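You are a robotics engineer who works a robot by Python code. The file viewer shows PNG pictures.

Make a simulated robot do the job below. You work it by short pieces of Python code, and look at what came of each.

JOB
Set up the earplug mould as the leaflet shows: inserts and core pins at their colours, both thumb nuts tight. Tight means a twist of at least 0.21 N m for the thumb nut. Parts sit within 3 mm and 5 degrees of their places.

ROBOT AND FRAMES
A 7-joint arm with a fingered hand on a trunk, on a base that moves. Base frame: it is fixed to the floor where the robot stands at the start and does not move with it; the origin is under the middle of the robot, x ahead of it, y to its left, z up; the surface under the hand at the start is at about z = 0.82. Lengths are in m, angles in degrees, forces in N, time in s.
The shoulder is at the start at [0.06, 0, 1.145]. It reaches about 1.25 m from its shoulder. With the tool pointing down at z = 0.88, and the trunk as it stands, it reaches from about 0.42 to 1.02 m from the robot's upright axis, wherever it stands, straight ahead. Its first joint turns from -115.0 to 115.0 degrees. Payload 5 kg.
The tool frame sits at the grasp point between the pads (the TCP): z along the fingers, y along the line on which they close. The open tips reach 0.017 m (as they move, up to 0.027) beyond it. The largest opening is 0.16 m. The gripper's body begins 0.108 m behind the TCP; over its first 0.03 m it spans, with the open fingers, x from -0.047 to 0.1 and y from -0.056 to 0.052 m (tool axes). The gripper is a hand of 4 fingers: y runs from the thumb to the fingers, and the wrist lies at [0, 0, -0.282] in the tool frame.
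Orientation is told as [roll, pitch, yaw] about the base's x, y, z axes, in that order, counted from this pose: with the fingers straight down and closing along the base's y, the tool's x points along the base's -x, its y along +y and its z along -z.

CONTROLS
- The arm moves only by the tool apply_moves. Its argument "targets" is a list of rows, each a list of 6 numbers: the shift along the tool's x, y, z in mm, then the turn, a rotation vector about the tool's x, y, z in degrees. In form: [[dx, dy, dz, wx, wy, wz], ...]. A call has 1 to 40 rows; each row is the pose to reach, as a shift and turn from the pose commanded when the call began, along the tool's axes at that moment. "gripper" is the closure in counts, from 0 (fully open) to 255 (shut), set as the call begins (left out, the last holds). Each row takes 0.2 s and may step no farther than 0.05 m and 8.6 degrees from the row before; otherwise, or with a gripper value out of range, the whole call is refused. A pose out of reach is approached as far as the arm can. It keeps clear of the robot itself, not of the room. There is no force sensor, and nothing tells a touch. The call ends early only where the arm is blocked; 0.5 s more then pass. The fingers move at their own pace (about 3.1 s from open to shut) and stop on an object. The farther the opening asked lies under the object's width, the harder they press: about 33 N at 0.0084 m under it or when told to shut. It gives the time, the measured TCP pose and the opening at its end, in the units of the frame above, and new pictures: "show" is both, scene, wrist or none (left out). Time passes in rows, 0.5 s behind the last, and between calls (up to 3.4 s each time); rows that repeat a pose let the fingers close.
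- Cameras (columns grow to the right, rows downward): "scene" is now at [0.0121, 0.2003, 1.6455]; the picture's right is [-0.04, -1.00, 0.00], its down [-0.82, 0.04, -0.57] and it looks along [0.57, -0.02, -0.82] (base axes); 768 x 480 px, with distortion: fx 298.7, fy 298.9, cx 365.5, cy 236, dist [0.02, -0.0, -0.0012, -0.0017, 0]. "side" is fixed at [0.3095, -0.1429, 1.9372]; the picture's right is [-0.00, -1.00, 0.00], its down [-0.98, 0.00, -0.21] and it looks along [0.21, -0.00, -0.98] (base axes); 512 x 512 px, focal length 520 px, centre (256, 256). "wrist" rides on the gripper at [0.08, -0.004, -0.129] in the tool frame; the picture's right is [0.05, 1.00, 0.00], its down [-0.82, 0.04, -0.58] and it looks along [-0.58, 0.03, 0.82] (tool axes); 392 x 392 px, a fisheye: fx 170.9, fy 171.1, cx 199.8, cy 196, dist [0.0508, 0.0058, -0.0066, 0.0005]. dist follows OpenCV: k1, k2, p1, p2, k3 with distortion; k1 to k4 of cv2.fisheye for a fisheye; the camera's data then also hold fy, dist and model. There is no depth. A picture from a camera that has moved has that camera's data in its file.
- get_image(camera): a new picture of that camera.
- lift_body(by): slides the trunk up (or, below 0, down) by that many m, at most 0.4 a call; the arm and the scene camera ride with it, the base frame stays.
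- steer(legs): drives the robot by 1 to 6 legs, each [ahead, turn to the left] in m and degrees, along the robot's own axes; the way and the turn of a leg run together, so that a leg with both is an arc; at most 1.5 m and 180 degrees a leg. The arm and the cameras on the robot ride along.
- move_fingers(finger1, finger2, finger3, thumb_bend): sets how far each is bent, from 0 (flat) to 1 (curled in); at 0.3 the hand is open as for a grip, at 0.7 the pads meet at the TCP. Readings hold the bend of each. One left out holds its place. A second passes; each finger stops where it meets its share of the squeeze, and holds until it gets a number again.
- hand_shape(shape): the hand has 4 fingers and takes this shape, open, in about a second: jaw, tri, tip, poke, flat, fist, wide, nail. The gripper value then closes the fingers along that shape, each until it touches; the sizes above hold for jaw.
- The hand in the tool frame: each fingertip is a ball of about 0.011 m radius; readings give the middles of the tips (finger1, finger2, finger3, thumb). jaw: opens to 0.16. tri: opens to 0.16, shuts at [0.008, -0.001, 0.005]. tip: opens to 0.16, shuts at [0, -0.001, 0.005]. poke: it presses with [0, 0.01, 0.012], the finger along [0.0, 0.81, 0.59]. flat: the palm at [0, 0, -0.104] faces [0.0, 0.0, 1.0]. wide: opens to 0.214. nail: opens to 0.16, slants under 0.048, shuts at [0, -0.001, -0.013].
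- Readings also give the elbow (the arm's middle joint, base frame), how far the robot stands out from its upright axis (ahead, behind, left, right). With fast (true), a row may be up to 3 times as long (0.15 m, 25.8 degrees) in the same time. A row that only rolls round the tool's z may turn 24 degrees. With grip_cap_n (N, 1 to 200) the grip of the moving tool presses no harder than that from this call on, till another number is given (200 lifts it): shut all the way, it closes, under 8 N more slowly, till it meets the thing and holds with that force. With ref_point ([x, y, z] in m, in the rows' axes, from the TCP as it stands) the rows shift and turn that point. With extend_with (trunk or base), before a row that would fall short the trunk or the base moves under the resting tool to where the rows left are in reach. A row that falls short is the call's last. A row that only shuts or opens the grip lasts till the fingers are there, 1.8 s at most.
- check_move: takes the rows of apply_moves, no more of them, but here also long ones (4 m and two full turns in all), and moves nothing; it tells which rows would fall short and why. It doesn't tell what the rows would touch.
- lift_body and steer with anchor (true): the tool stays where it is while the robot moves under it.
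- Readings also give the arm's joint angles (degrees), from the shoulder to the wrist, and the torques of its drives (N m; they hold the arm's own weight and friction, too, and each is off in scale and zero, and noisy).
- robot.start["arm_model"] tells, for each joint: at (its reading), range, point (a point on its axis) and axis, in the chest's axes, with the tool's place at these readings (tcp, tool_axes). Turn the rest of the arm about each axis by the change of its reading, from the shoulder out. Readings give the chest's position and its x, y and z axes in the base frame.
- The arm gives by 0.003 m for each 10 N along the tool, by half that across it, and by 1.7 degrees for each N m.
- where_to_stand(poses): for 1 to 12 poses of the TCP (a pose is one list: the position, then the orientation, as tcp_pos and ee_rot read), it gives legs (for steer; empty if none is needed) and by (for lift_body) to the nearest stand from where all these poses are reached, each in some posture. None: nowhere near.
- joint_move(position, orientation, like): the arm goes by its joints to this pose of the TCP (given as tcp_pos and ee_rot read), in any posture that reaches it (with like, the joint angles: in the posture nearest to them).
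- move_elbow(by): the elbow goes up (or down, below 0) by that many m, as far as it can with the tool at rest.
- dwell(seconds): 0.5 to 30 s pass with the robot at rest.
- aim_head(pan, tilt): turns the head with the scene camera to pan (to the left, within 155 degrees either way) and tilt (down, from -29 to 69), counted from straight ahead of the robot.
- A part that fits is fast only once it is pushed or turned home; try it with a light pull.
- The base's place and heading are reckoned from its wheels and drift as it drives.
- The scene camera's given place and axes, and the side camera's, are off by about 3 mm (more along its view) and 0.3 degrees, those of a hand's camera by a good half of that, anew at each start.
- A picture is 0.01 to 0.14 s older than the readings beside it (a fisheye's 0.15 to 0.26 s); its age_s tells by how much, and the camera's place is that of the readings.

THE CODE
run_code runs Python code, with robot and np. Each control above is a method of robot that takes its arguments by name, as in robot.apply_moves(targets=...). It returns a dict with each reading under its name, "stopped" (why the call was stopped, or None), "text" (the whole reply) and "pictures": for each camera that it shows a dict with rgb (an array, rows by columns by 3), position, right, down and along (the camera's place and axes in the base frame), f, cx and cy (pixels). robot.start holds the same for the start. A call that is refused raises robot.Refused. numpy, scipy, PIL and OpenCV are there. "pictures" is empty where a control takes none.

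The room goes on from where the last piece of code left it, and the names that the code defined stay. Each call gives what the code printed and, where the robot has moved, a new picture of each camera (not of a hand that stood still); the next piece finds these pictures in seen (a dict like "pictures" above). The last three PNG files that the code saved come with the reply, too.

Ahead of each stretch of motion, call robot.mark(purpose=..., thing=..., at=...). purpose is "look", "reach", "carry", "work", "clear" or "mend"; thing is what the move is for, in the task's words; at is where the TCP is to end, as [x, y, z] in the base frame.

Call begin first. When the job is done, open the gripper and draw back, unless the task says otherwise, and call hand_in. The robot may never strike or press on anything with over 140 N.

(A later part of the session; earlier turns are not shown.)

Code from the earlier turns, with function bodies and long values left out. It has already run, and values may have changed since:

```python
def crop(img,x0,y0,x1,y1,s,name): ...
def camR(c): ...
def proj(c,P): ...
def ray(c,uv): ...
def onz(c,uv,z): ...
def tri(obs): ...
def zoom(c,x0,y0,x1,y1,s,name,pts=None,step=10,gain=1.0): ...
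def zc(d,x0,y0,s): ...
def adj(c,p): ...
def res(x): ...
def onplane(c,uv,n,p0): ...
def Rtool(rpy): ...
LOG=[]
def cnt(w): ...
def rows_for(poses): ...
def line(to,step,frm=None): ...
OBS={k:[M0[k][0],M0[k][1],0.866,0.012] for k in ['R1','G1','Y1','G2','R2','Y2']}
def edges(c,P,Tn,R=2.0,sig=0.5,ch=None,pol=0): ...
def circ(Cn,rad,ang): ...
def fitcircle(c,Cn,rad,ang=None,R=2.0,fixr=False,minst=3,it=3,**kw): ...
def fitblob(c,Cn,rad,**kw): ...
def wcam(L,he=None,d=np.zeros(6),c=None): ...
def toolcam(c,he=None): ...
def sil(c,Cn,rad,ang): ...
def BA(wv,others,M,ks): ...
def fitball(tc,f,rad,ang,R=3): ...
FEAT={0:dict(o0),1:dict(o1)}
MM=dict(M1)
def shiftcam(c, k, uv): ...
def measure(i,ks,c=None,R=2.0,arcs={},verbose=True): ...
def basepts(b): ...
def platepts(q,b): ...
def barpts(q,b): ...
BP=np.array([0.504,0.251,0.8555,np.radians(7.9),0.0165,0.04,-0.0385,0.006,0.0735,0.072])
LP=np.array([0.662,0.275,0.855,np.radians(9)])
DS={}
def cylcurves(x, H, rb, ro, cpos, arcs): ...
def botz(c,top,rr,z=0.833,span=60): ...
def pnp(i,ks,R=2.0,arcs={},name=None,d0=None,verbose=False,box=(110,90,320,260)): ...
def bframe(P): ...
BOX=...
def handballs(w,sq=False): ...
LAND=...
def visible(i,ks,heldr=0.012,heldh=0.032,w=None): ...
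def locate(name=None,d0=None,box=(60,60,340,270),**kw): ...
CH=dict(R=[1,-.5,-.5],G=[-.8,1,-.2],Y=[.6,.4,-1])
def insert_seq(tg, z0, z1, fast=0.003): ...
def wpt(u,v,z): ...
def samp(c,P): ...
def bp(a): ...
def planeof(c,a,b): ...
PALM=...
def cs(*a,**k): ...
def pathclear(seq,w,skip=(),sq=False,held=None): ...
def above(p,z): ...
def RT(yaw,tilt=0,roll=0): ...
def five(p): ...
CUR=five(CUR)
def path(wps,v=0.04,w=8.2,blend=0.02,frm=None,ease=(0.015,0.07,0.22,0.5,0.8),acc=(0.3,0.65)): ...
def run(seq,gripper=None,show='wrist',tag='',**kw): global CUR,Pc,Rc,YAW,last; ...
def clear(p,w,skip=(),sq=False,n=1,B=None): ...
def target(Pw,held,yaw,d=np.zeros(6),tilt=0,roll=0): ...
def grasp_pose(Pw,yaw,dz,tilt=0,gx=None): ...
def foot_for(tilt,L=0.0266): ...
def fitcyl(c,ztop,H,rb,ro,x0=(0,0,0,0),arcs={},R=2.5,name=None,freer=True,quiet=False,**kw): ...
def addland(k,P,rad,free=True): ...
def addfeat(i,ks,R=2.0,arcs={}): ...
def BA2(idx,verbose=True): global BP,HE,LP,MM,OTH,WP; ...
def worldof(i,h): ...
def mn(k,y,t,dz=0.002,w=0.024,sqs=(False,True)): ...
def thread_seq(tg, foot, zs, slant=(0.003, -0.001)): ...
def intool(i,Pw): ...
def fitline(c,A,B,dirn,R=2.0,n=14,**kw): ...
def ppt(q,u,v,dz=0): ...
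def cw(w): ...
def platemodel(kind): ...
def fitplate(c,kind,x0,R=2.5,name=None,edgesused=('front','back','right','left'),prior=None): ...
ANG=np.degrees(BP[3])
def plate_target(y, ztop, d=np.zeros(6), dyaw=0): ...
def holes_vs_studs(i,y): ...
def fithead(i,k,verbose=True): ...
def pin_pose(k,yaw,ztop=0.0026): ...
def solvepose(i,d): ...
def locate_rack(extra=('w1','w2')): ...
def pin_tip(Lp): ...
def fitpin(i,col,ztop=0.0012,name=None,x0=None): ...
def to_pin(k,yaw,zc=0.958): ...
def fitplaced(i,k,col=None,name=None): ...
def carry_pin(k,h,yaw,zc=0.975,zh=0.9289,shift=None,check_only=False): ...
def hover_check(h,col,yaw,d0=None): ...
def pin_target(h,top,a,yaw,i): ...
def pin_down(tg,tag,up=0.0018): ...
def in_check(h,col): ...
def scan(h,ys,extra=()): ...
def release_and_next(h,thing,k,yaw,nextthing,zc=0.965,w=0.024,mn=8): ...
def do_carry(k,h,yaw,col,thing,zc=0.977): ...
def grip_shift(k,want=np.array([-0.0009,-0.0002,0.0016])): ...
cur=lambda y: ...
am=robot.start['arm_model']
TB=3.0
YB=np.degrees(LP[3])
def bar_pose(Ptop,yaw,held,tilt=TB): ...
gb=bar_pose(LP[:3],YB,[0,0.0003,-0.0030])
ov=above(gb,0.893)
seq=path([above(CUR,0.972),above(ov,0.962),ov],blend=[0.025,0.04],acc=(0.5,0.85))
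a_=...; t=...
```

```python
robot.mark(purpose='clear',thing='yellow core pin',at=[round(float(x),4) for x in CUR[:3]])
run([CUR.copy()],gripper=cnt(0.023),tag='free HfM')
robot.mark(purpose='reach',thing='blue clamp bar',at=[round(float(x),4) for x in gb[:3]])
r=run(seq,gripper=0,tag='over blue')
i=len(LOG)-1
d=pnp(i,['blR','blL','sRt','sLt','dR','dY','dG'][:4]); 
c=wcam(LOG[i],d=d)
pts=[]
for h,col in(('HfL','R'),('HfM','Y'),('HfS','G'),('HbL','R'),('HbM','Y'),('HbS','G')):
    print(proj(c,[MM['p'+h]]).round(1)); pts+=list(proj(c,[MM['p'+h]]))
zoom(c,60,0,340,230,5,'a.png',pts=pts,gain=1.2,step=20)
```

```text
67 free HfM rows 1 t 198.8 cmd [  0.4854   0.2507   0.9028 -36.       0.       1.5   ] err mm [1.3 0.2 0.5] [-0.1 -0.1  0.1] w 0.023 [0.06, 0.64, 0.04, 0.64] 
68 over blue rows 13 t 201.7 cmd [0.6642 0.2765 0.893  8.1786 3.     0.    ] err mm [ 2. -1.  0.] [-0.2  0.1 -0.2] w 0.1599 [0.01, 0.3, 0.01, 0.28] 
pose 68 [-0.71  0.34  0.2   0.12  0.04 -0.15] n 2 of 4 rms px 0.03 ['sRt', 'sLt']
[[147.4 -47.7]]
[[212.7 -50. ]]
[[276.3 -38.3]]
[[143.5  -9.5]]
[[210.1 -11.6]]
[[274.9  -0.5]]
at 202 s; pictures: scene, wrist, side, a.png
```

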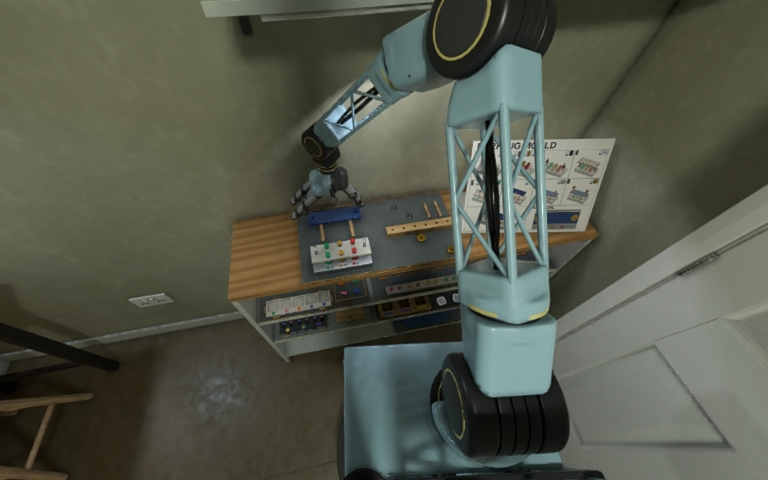

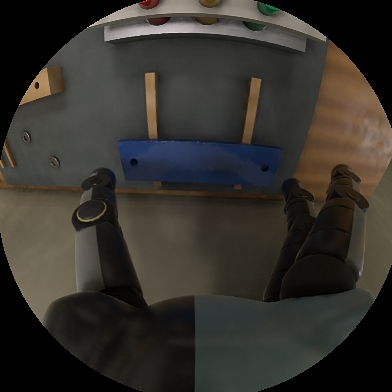

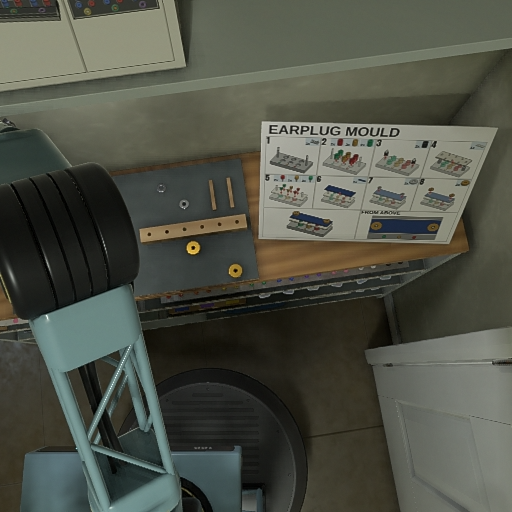

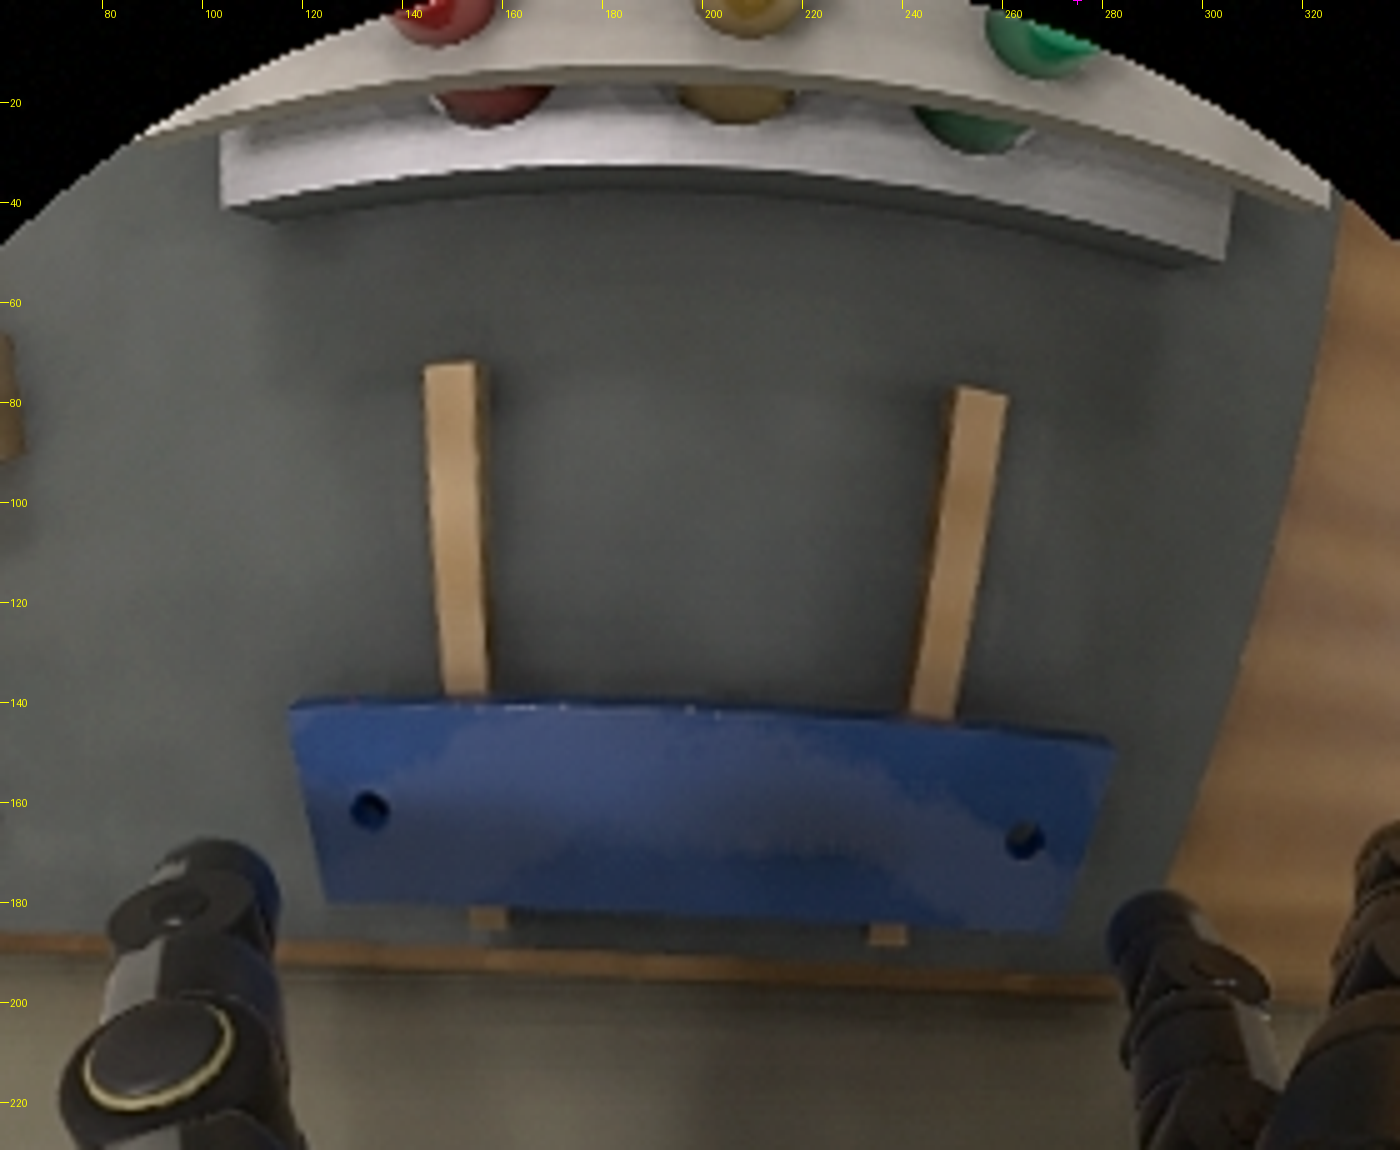

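```python
d=pnp(67,['dG','dY','sLt','sRt','blR'],d0=DS[66])
for k,col in(('pHfM','Y'),('pHfS','G'),('pHbL','R')): fitplaced(67,k,col)
zoom(wcam(LOG[67],d=DS[67]),140,100,310,250,7,'a.png',pts=proj(wcam(LOG[67],d=DS[67]),[MM['p'+h] for h in('HfL','HfM','HfS','HbL','HbM','HbS')]),gain=1.3,step=20)
i=68; c=LOG[i]['r']['pictures']['wrist']
h0=intool(i,LP[:3]); print(h0)
yb=fitplate(c,'blue',np.r_[h0*1e3,0,3,0],name='b.png')
zoom(seen['scene'],295,200,385,285,12,'c.png',gain=1.2,step=20)
```

```text
pose 67 [ 0.35  0.39 -0.13 -0.07 -0.15 -0.05] n 5 of 5 rms px 0.1 []
67 pHfM offset mm [ 0.9 -0.6 -2.1] res 0.2
67 pHfS offset mm [ 1.  -0.4 -2.7] res 0.13
67 pHbL offset mm [ 0.2  0.6 -0.1] res 0.11
[ 0.0017 -0.0002  0.0418]
blue in tool [ 1.74 -0.54 41.87 -0.35  2.93 -0.41  0.07  0.  ] res 0.09
at 202 s; pictures: a.png, b.png, c.png
```

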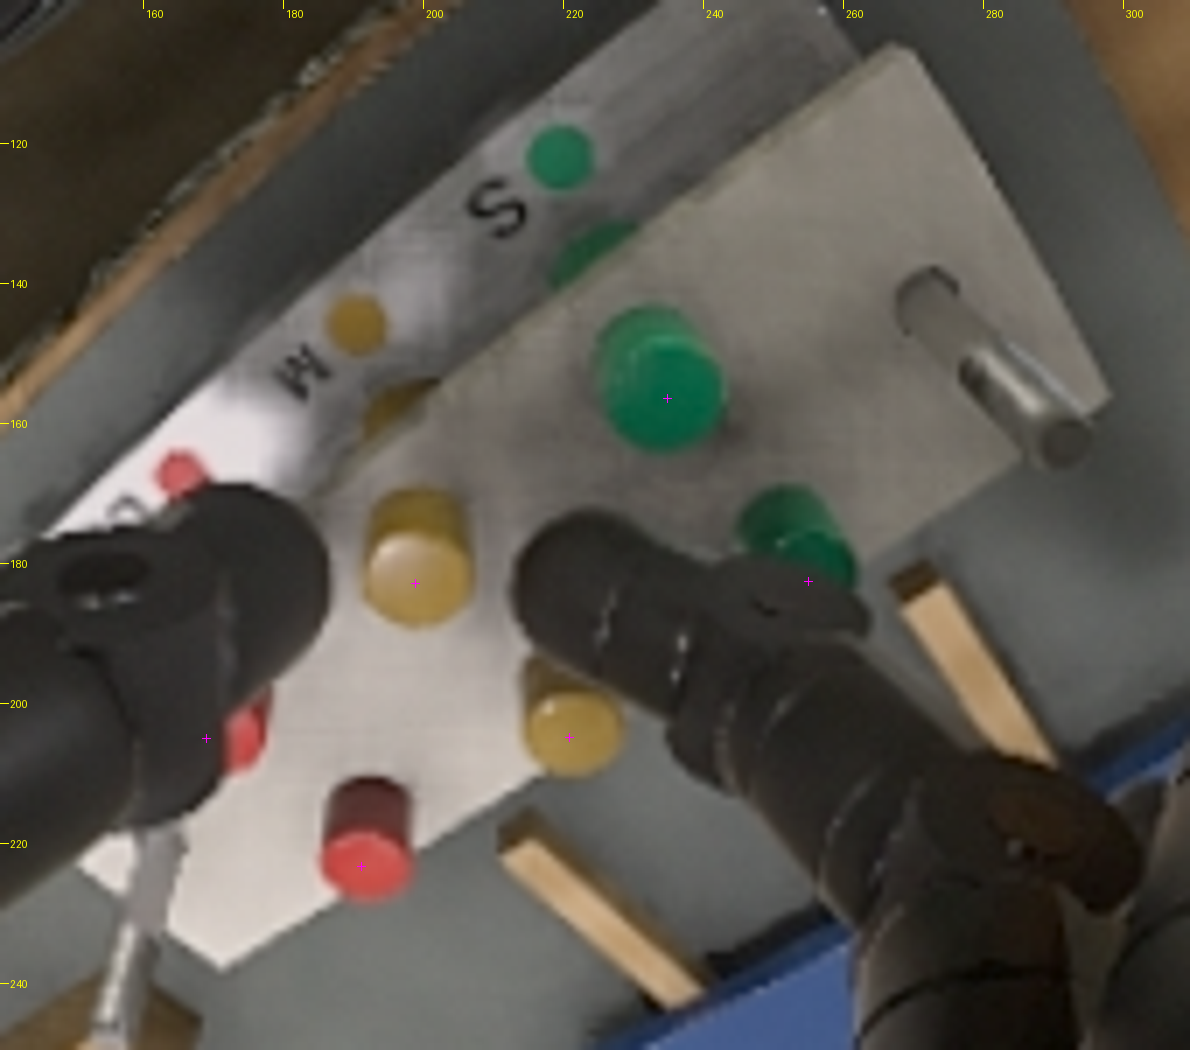

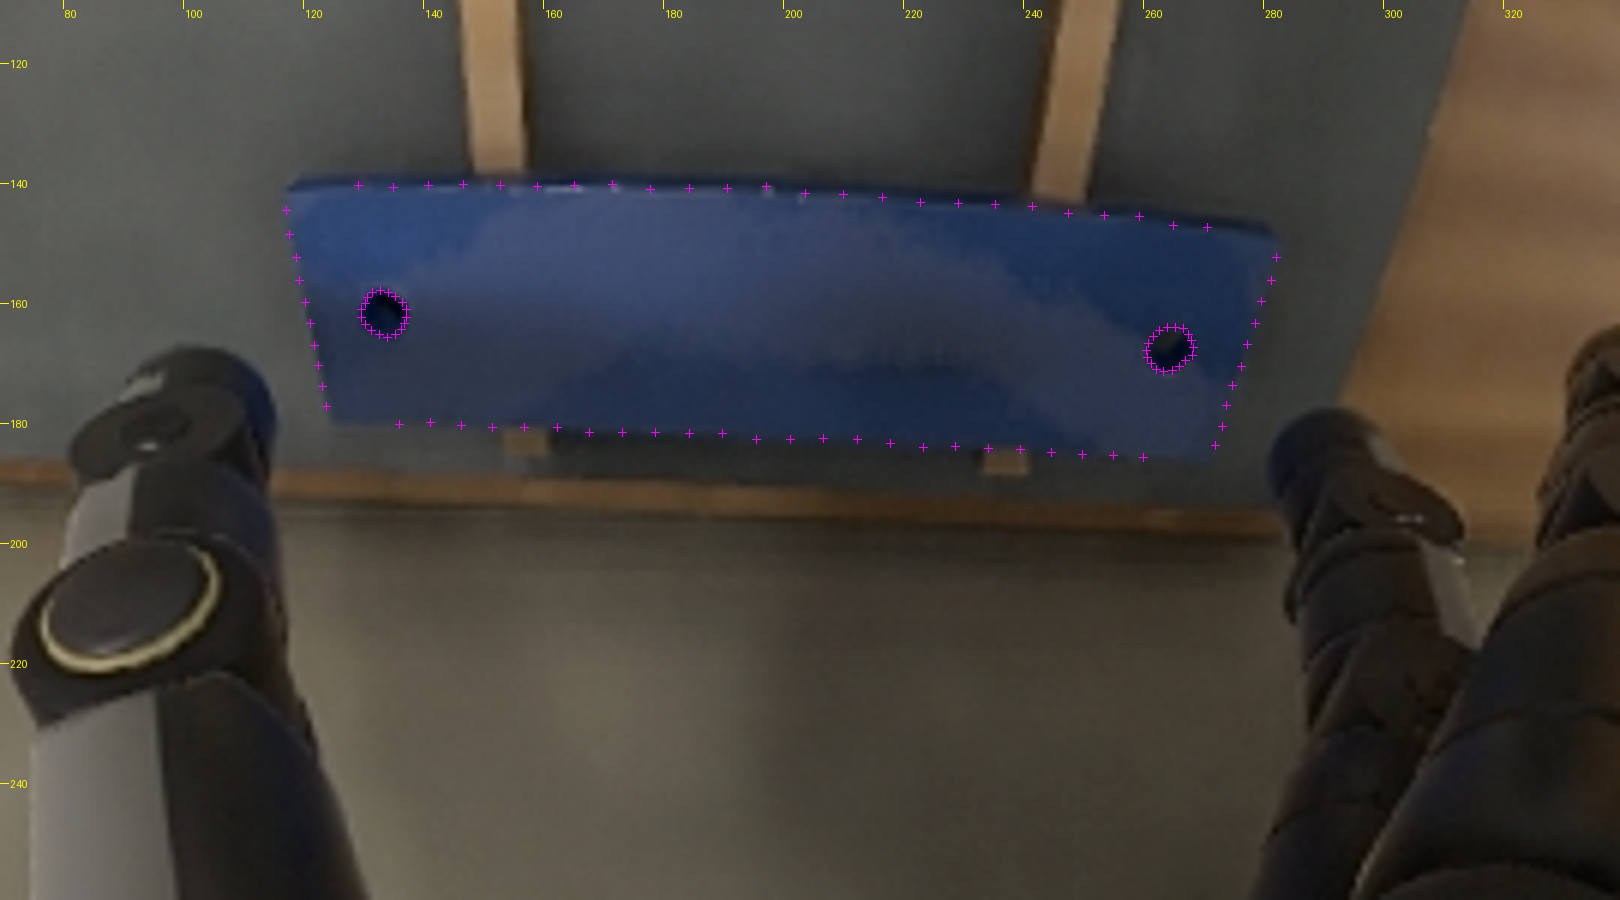

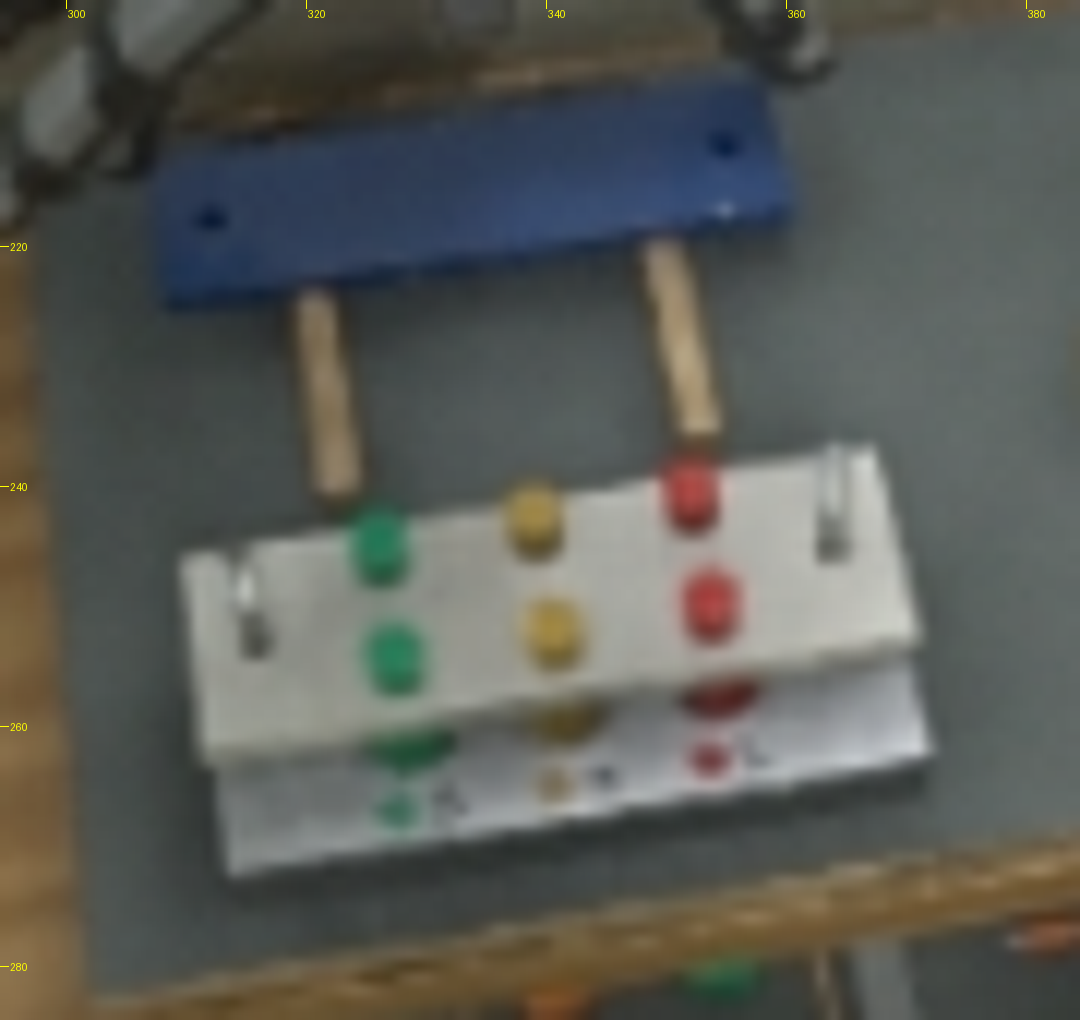

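```python
gb=CUR.copy(); gb[:3]=CUR[:3]+LOG[68]['R']@(yb[:3]/1e3-np.array([0,0.0003,-0.0030])); gb[3]=8.5; print(gb)
robot.mark(purpose='reach',thing='blue clamp bar',at=[round(float(x),4) for x in gb[:3]])
r=robot.hand_shape(shape='wide'); print(r['grip_width'],r['fingertips'],r['time_s'])
seq=[np.r_[gb[:2],z,gb[3:]] for z in (0.885,0.872,0.860,0.8525,gb[2]+0.001,gb[2])]
r=run(seq,gripper=cw(0.193),tag='at blue'); print(r['fingertips'])
i=len(LOG)-1
yb=fitplate(r['pictures']['wrist'],'blue',np.array([0,0.3,-3,0,3,0.]),name='b.png')
```

```text
[0.665  0.2757 0.8481 8.5    3.     0.    ]
0.2129 [[0.0295, 0.1189, -0.0112], [-0.0005, 0.118, -0.0111], [-0.0294, 0.1174, -0.0109], [-0.0002, -0.1193, -0.0159]] 202.6
69 at blue rows 6 t 204.3 cmd [0.665  0.2757 0.8481 8.5    3.     0.    ] err mm [ 1.  -0.2 -0.3] [-0.2  0.1 -0. ] w 0.1925 [0.18, 0.18, 0.18, 0.02] 
[[0.03, 0.1071, -0.0033], [0.0005, 0.1066, -0.0048], [-0.0308, 0.1071, -0.0039], [0.0001, -0.1085, -0.0073]]
blue in tool [ 0.87  0.51 -4.11 -0.38  2.89  0.02 -0.09 -0.02] res 0.14
at 204 s; pictures: scene, wrist, side, b.png
```

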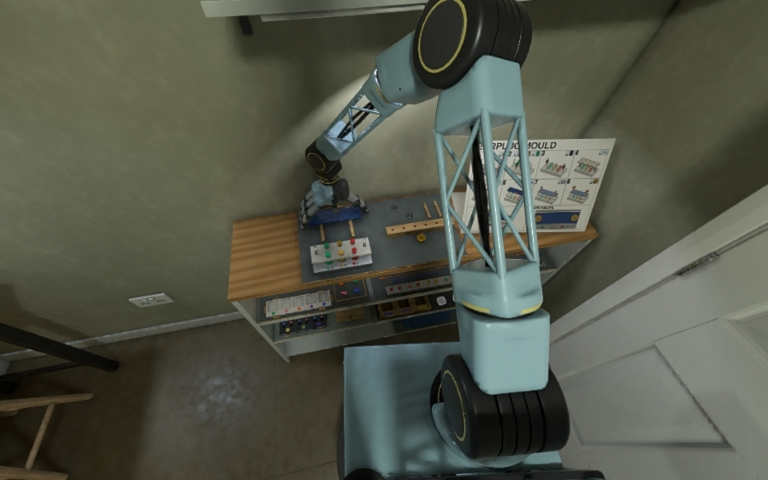

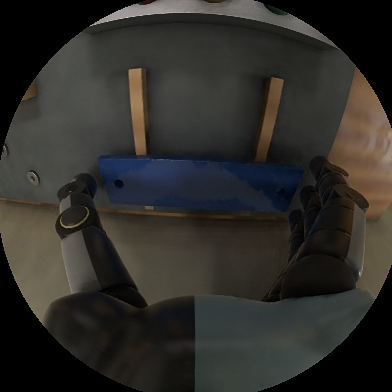

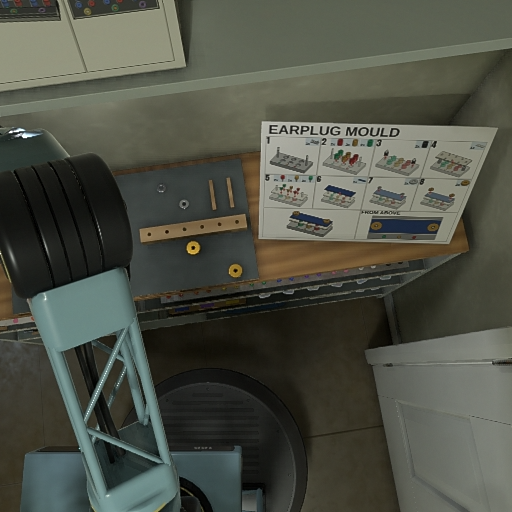

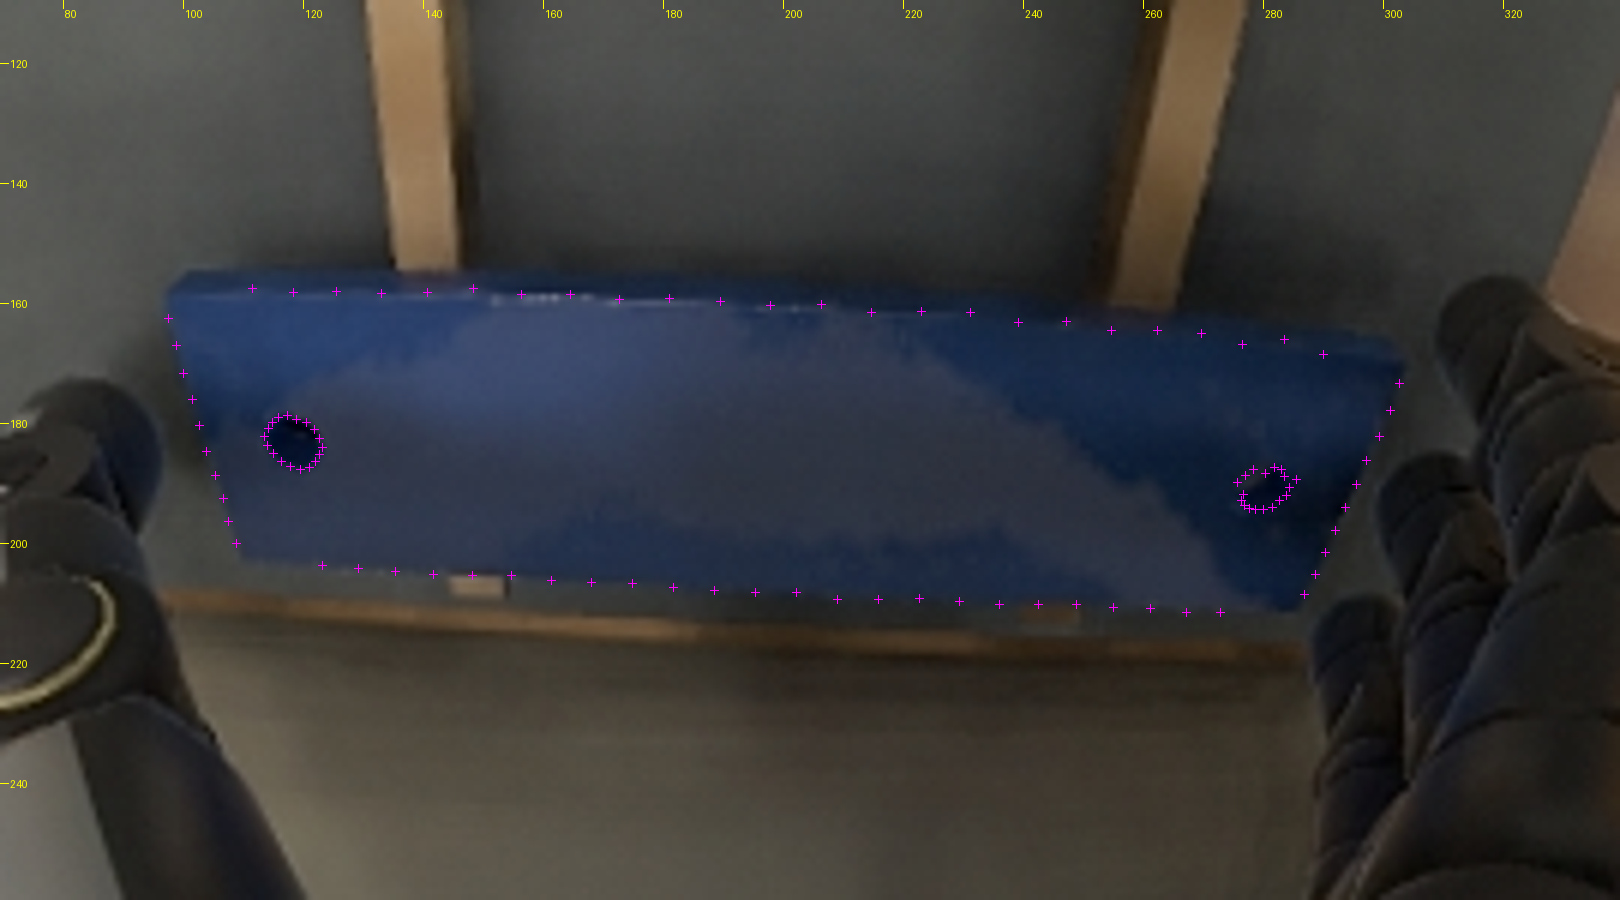

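```python
g2=CUR.copy(); g2[:3]+=LOG[69]['R']@np.array([0.0006,0,-0.0006])
robot.mark(purpose='carry',thing='blue clamp bar',at=[round(float(BP[0]),4),round(float(BP[1]),4),0.905])
seq=[g2]*6+[g2+np.r_[0,0,dz,0,0,0] for dz in(0.003,0.009,0.017)]
r=run(seq,gripper=cw(0.16),grip_cap_n=22,tag='lift blue'); print(r['fingertips'])
LAND.discard('blR'); LAND.discard('blL'); BOX.pop('blue')
yb=fitplate(r['pictures']['wrist'],'blue',np.array([0,0.8,-4.5,0,3,0.]),name='b.png')
```

```text
70 lift blue rows 9 t 207.3 cmd [0.6643 0.2756 0.8657 8.5    3.     0.    ] err mm [ 0.7 -0.   0. ] [-0.2  0.1 -0. ] w 0.1742 [0.26, 0.24, 0.26, 0.2] 
[[0.0297, 0.096, 0.0042], [0.0004, 0.0969, 0.0024], [-0.0297, 0.0959, 0.003], [0.0002, -0.0998, -0.0002]]
blue in tool [-0.18 -0.05 -1.57  0.    2.56  0.53 -0.1  -0.14] res 0.17
at 207 s; pictures: scene, wrist, side, b.png
```

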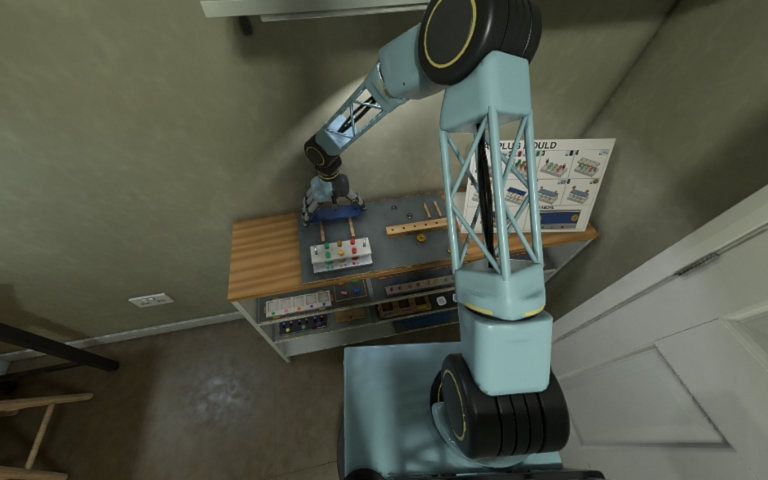

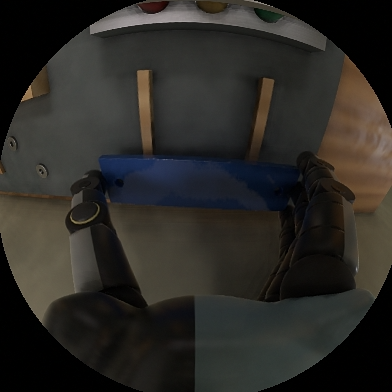

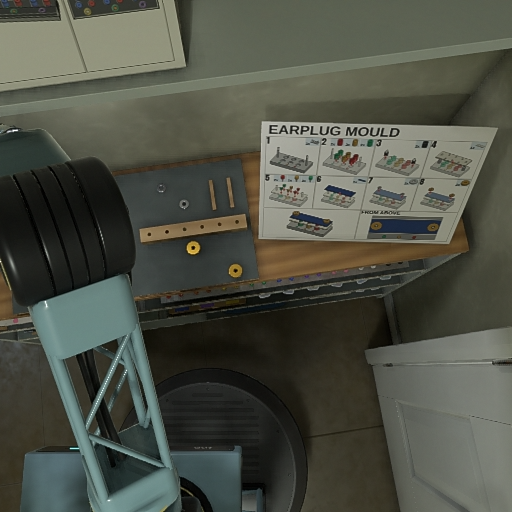

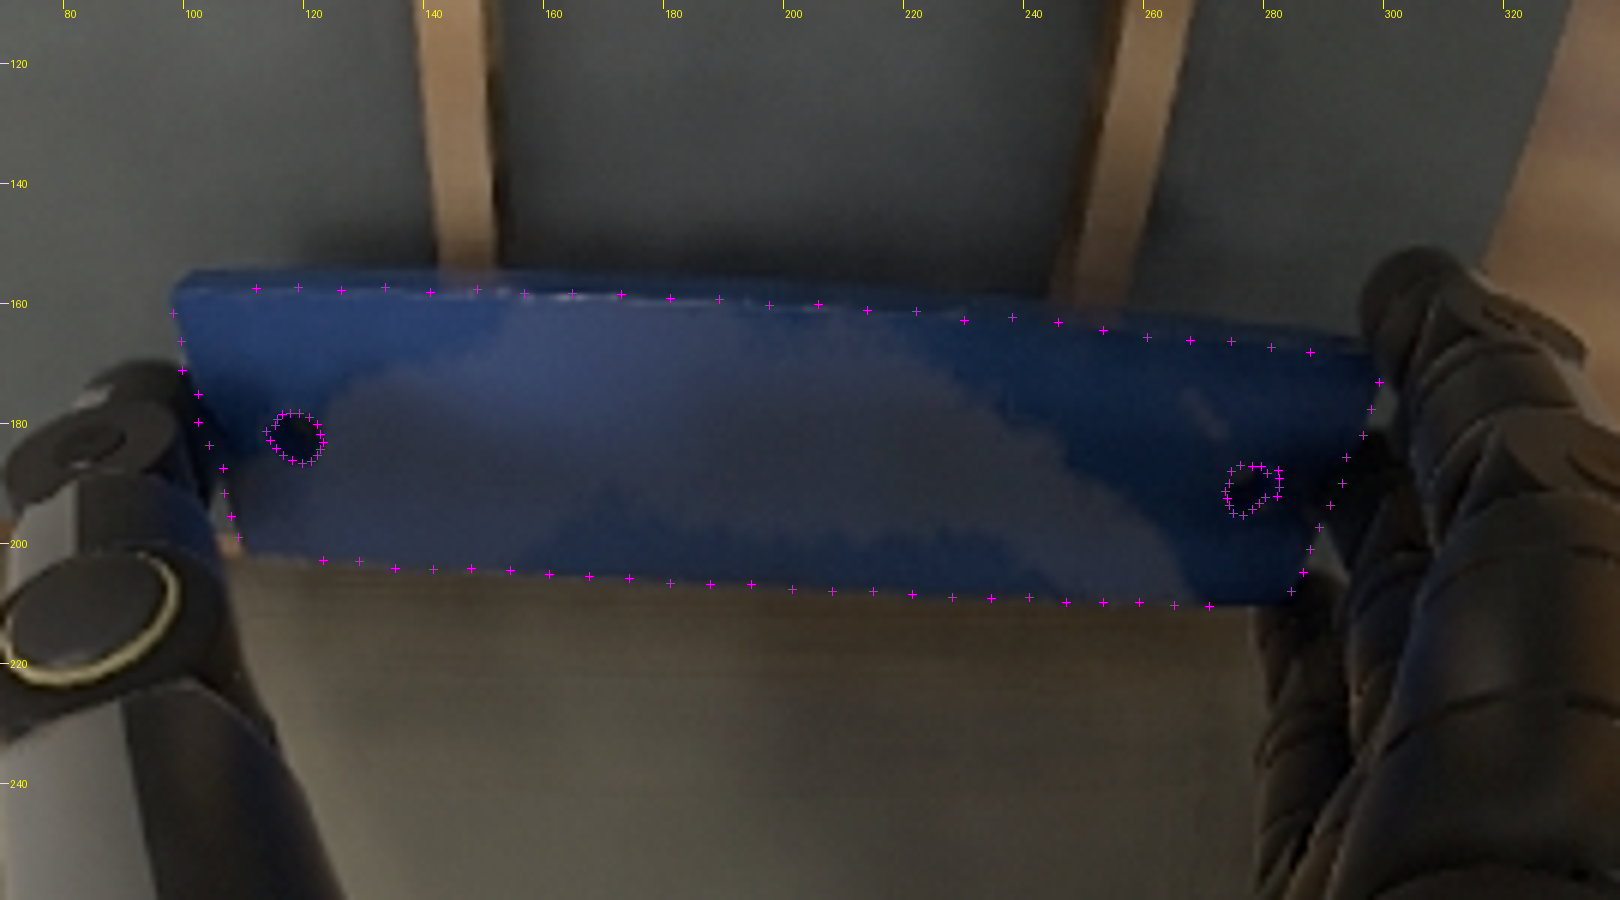

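```python
c2=robot.get_image(camera='wrist')['pictures']['wrist']
for c_ in (LOG[70]['r']['pictures']['wrist'],seen['wrist'],c2):
    y_=fitplate(c_,'blue',yb,R=1.5)
    y_=fitplate(c_,'blue',np.array([0.5,0.3,-3,0,3,0.3]),R=1.5)
print(CH)
zoom(c2,80,140,160,220,10,'a.png',gain=2.5,step=10); zoom(c2,250,140,330,220,10,'b.png',gain=3,step=10)
```

```text
blue in tool [-0.28 -0.03 -1.46  0.06  2.55  0.57 -0.14 -0.09] res 0.18
blue in tool [-0.19  0.04 -1.57  0.09  2.48  0.56 -0.1  -0.13] res 0.17
blue in tool [-0.06  0.1  -1.68  0.1   2.4   0.55 -0.12 -0.18] res 0.16
blue in tool [-0.06  0.1  -1.68  0.1   2.42  0.56 -0.13 -0.18] res 0.17
blue in tool [-0.01  0.03 -1.71  0.02  2.36  0.46 -0.11 -0.19] res 0.18
blue in tool [-0.01  0.03 -1.71  0.02  2.37  0.46 -0.1  -0.19] res 0.18
{'R': [1, -0.5, -0.5], 'G': [-0.8, 1, -0.2], 'Y': [0.6, 0.4, -1]}
at 207 s; pictures: a.png, b.png
```

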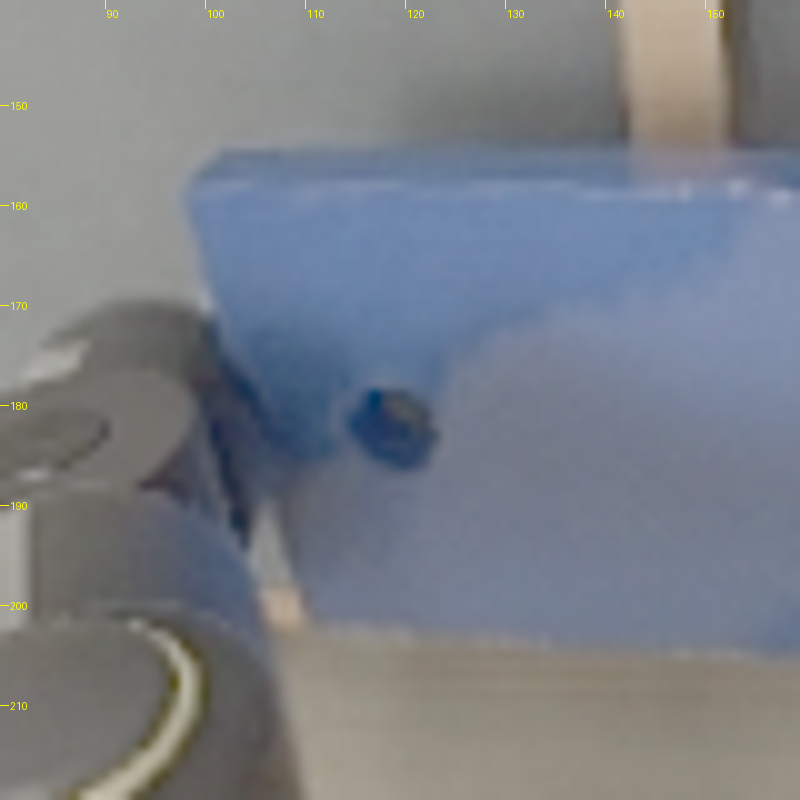

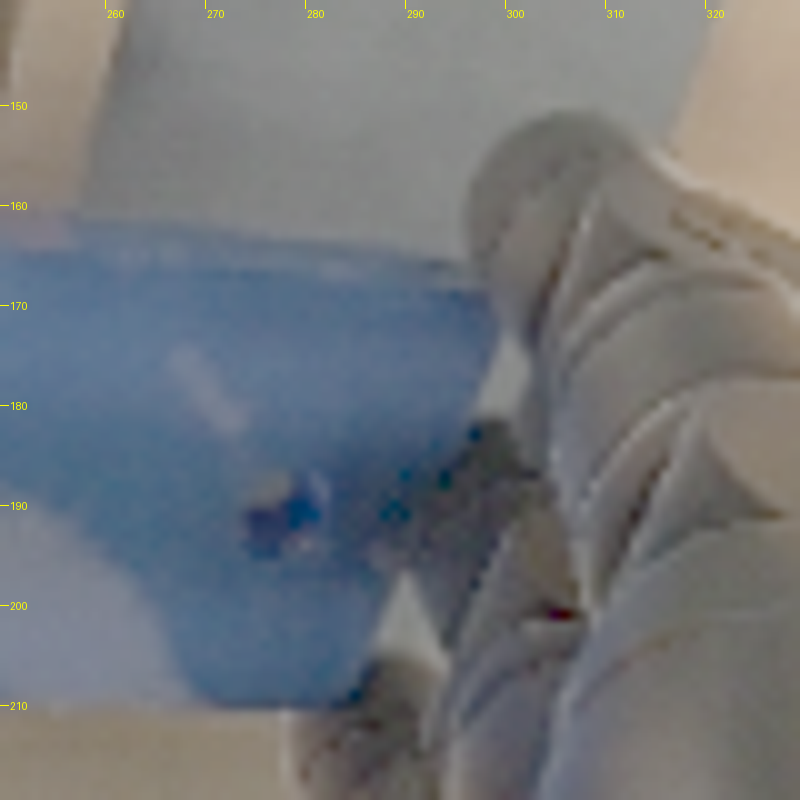

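```python
yb=np.array([-0.05,0.05,-1.65,0.05,2.4,0.5])
def bar_target(y,ztop,d=np.zeros(6),dyaw=0):
    yaw=ANG+y[5]-np.degrees(d[5])+dyaw
    return target([BP[0],BP[1],ztop],y[:3]/1e3,yaw,d,tilt=y[4]+0.1,roll=0)
tg=bar_target(yb,0.9378,np.array([0,0,0,0,0,-0.001])); print(tg)
seq=path([above(CUR,0.953),above(tg,0.953),tg],v=0.028,blend=[0.04,0.02],acc=(0.3,0.6,0.85))
for s_ in seq: print(s_.round(4), bframe(s_[None,:3]).round(4))
```

```text
[0.5032 0.2517 0.9361 9.0054 2.5    0.    ]
[0.6643 0.2756 0.8736 8.5    3.     0.    ] [[0.163 0.   ]]
[0.6643 0.2756 0.8895 8.5    3.     0.    ] [[0.163 0.   ]]
[0.6643 0.2756 0.912  8.5    3.     0.    ] [[0.163 0.   ]]
[0.6587 0.2748 0.9374 8.5177 2.9824 0.    ] [[0.1573 0.    ]]
[0.6376 0.2717 0.9517 8.5839 2.917  0.    ] [[ 0.1359 -0.    ]]
[0.6115 0.2678 0.953  8.6657 2.8361 0.    ] [[ 0.1096 -0.    ]]
[0.5854 0.2639 0.953  8.7477 2.755  0.    ] [[ 0.0831 -0.    ]]
[0.5592 0.26   0.953  8.8297 2.6738 0.    ] [[ 0.0567 -0.    ]]
[0.533  0.2561 0.953  8.9118 2.5927 0.    ] [[ 0.0302 -0.    ]]
[0.5122 0.253  0.9521 8.9772 2.5279 0.    ] [[ 0.0091 -0.    ]]
[0.5032 0.2517 0.9442 9.0054 2.5    0.    ] [[ 0. -0.]]
[0.5032 0.2517 0.9384 9.0054 2.5    0.    ] [[ 0. -0.]]
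[0.5032 0.2517 0.9365 9.0054 2.5    0.    ] [[ 0. -0.]]
[0.5032 0.2517 0.9361 9.0054 2.5    0.    ] [[ 0. -0.]]
at 207 s; pictures: none, as the robot has not moved
```

```python
robot.mark(purpose='carry',thing='blue clamp bar',at=[round(float(x),4) for x in tg[:3]])
r=run(seq,tag='pre blue'); print(r['fingertips'])
i=len(LOG)-1
yb=fitplate(r['pictures']['wrist'],'blue',yb,R=1.8,name='b.png')
d=pnp(i,['dR','dY','dG','nA','nB'],verbose=True); holes_vs_studs(i,yb)
c=wcam(LOG[i],d=d)
zoom(c,90,110,310,230,7,'a.png',pts=proj(c,[MM[k] for k in('dR','dY','dG','sRt','sLt')]),gain=1.5,step=20)
```

```text
71 pre blue rows 14 t 210.2 cmd [0.5032 0.2517 0.9361 9.0054 2.5    0.    ] err mm [ 1.4 -0.3  0.7] [ 0.1  0.1 -0.1] w 0.1748 [0.27, 0.25, 0.26, 0.2] 
[[0.0303, 0.0945, 0.003], [0.0004, 0.0969, 0.0024], [-0.0297, 0.0959, 0.003], [0.0002, -0.0998, -0.0002]]
blue in tool [-0.19 -0.41 -1.   -0.39  2.71  0.2   0.09 -0.05] res 0.1
71 dR [-0.02 -0.04] 9.4 0.08 
71 dY [-0.03  0.01] 9.9 0.06 
71 dG [0.   0.01] 9.9 0.06 
71 nA [-0.35 -0.26] 8.6 0.14 
71 nB [0.15 0.24] 7.0 0.03 
pose 71 [-0.07  0.43 -0.06  0.12 -0.01  0.03] n 5 of 5 rms px 0.15 []
sRt u,v,z mm [0.67 0.05 2.66]
sLt u,v,z mm [-0.4   0.04  3.97]
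at 210 s; pictures: scene, wrist, side, b.png, a.png
```

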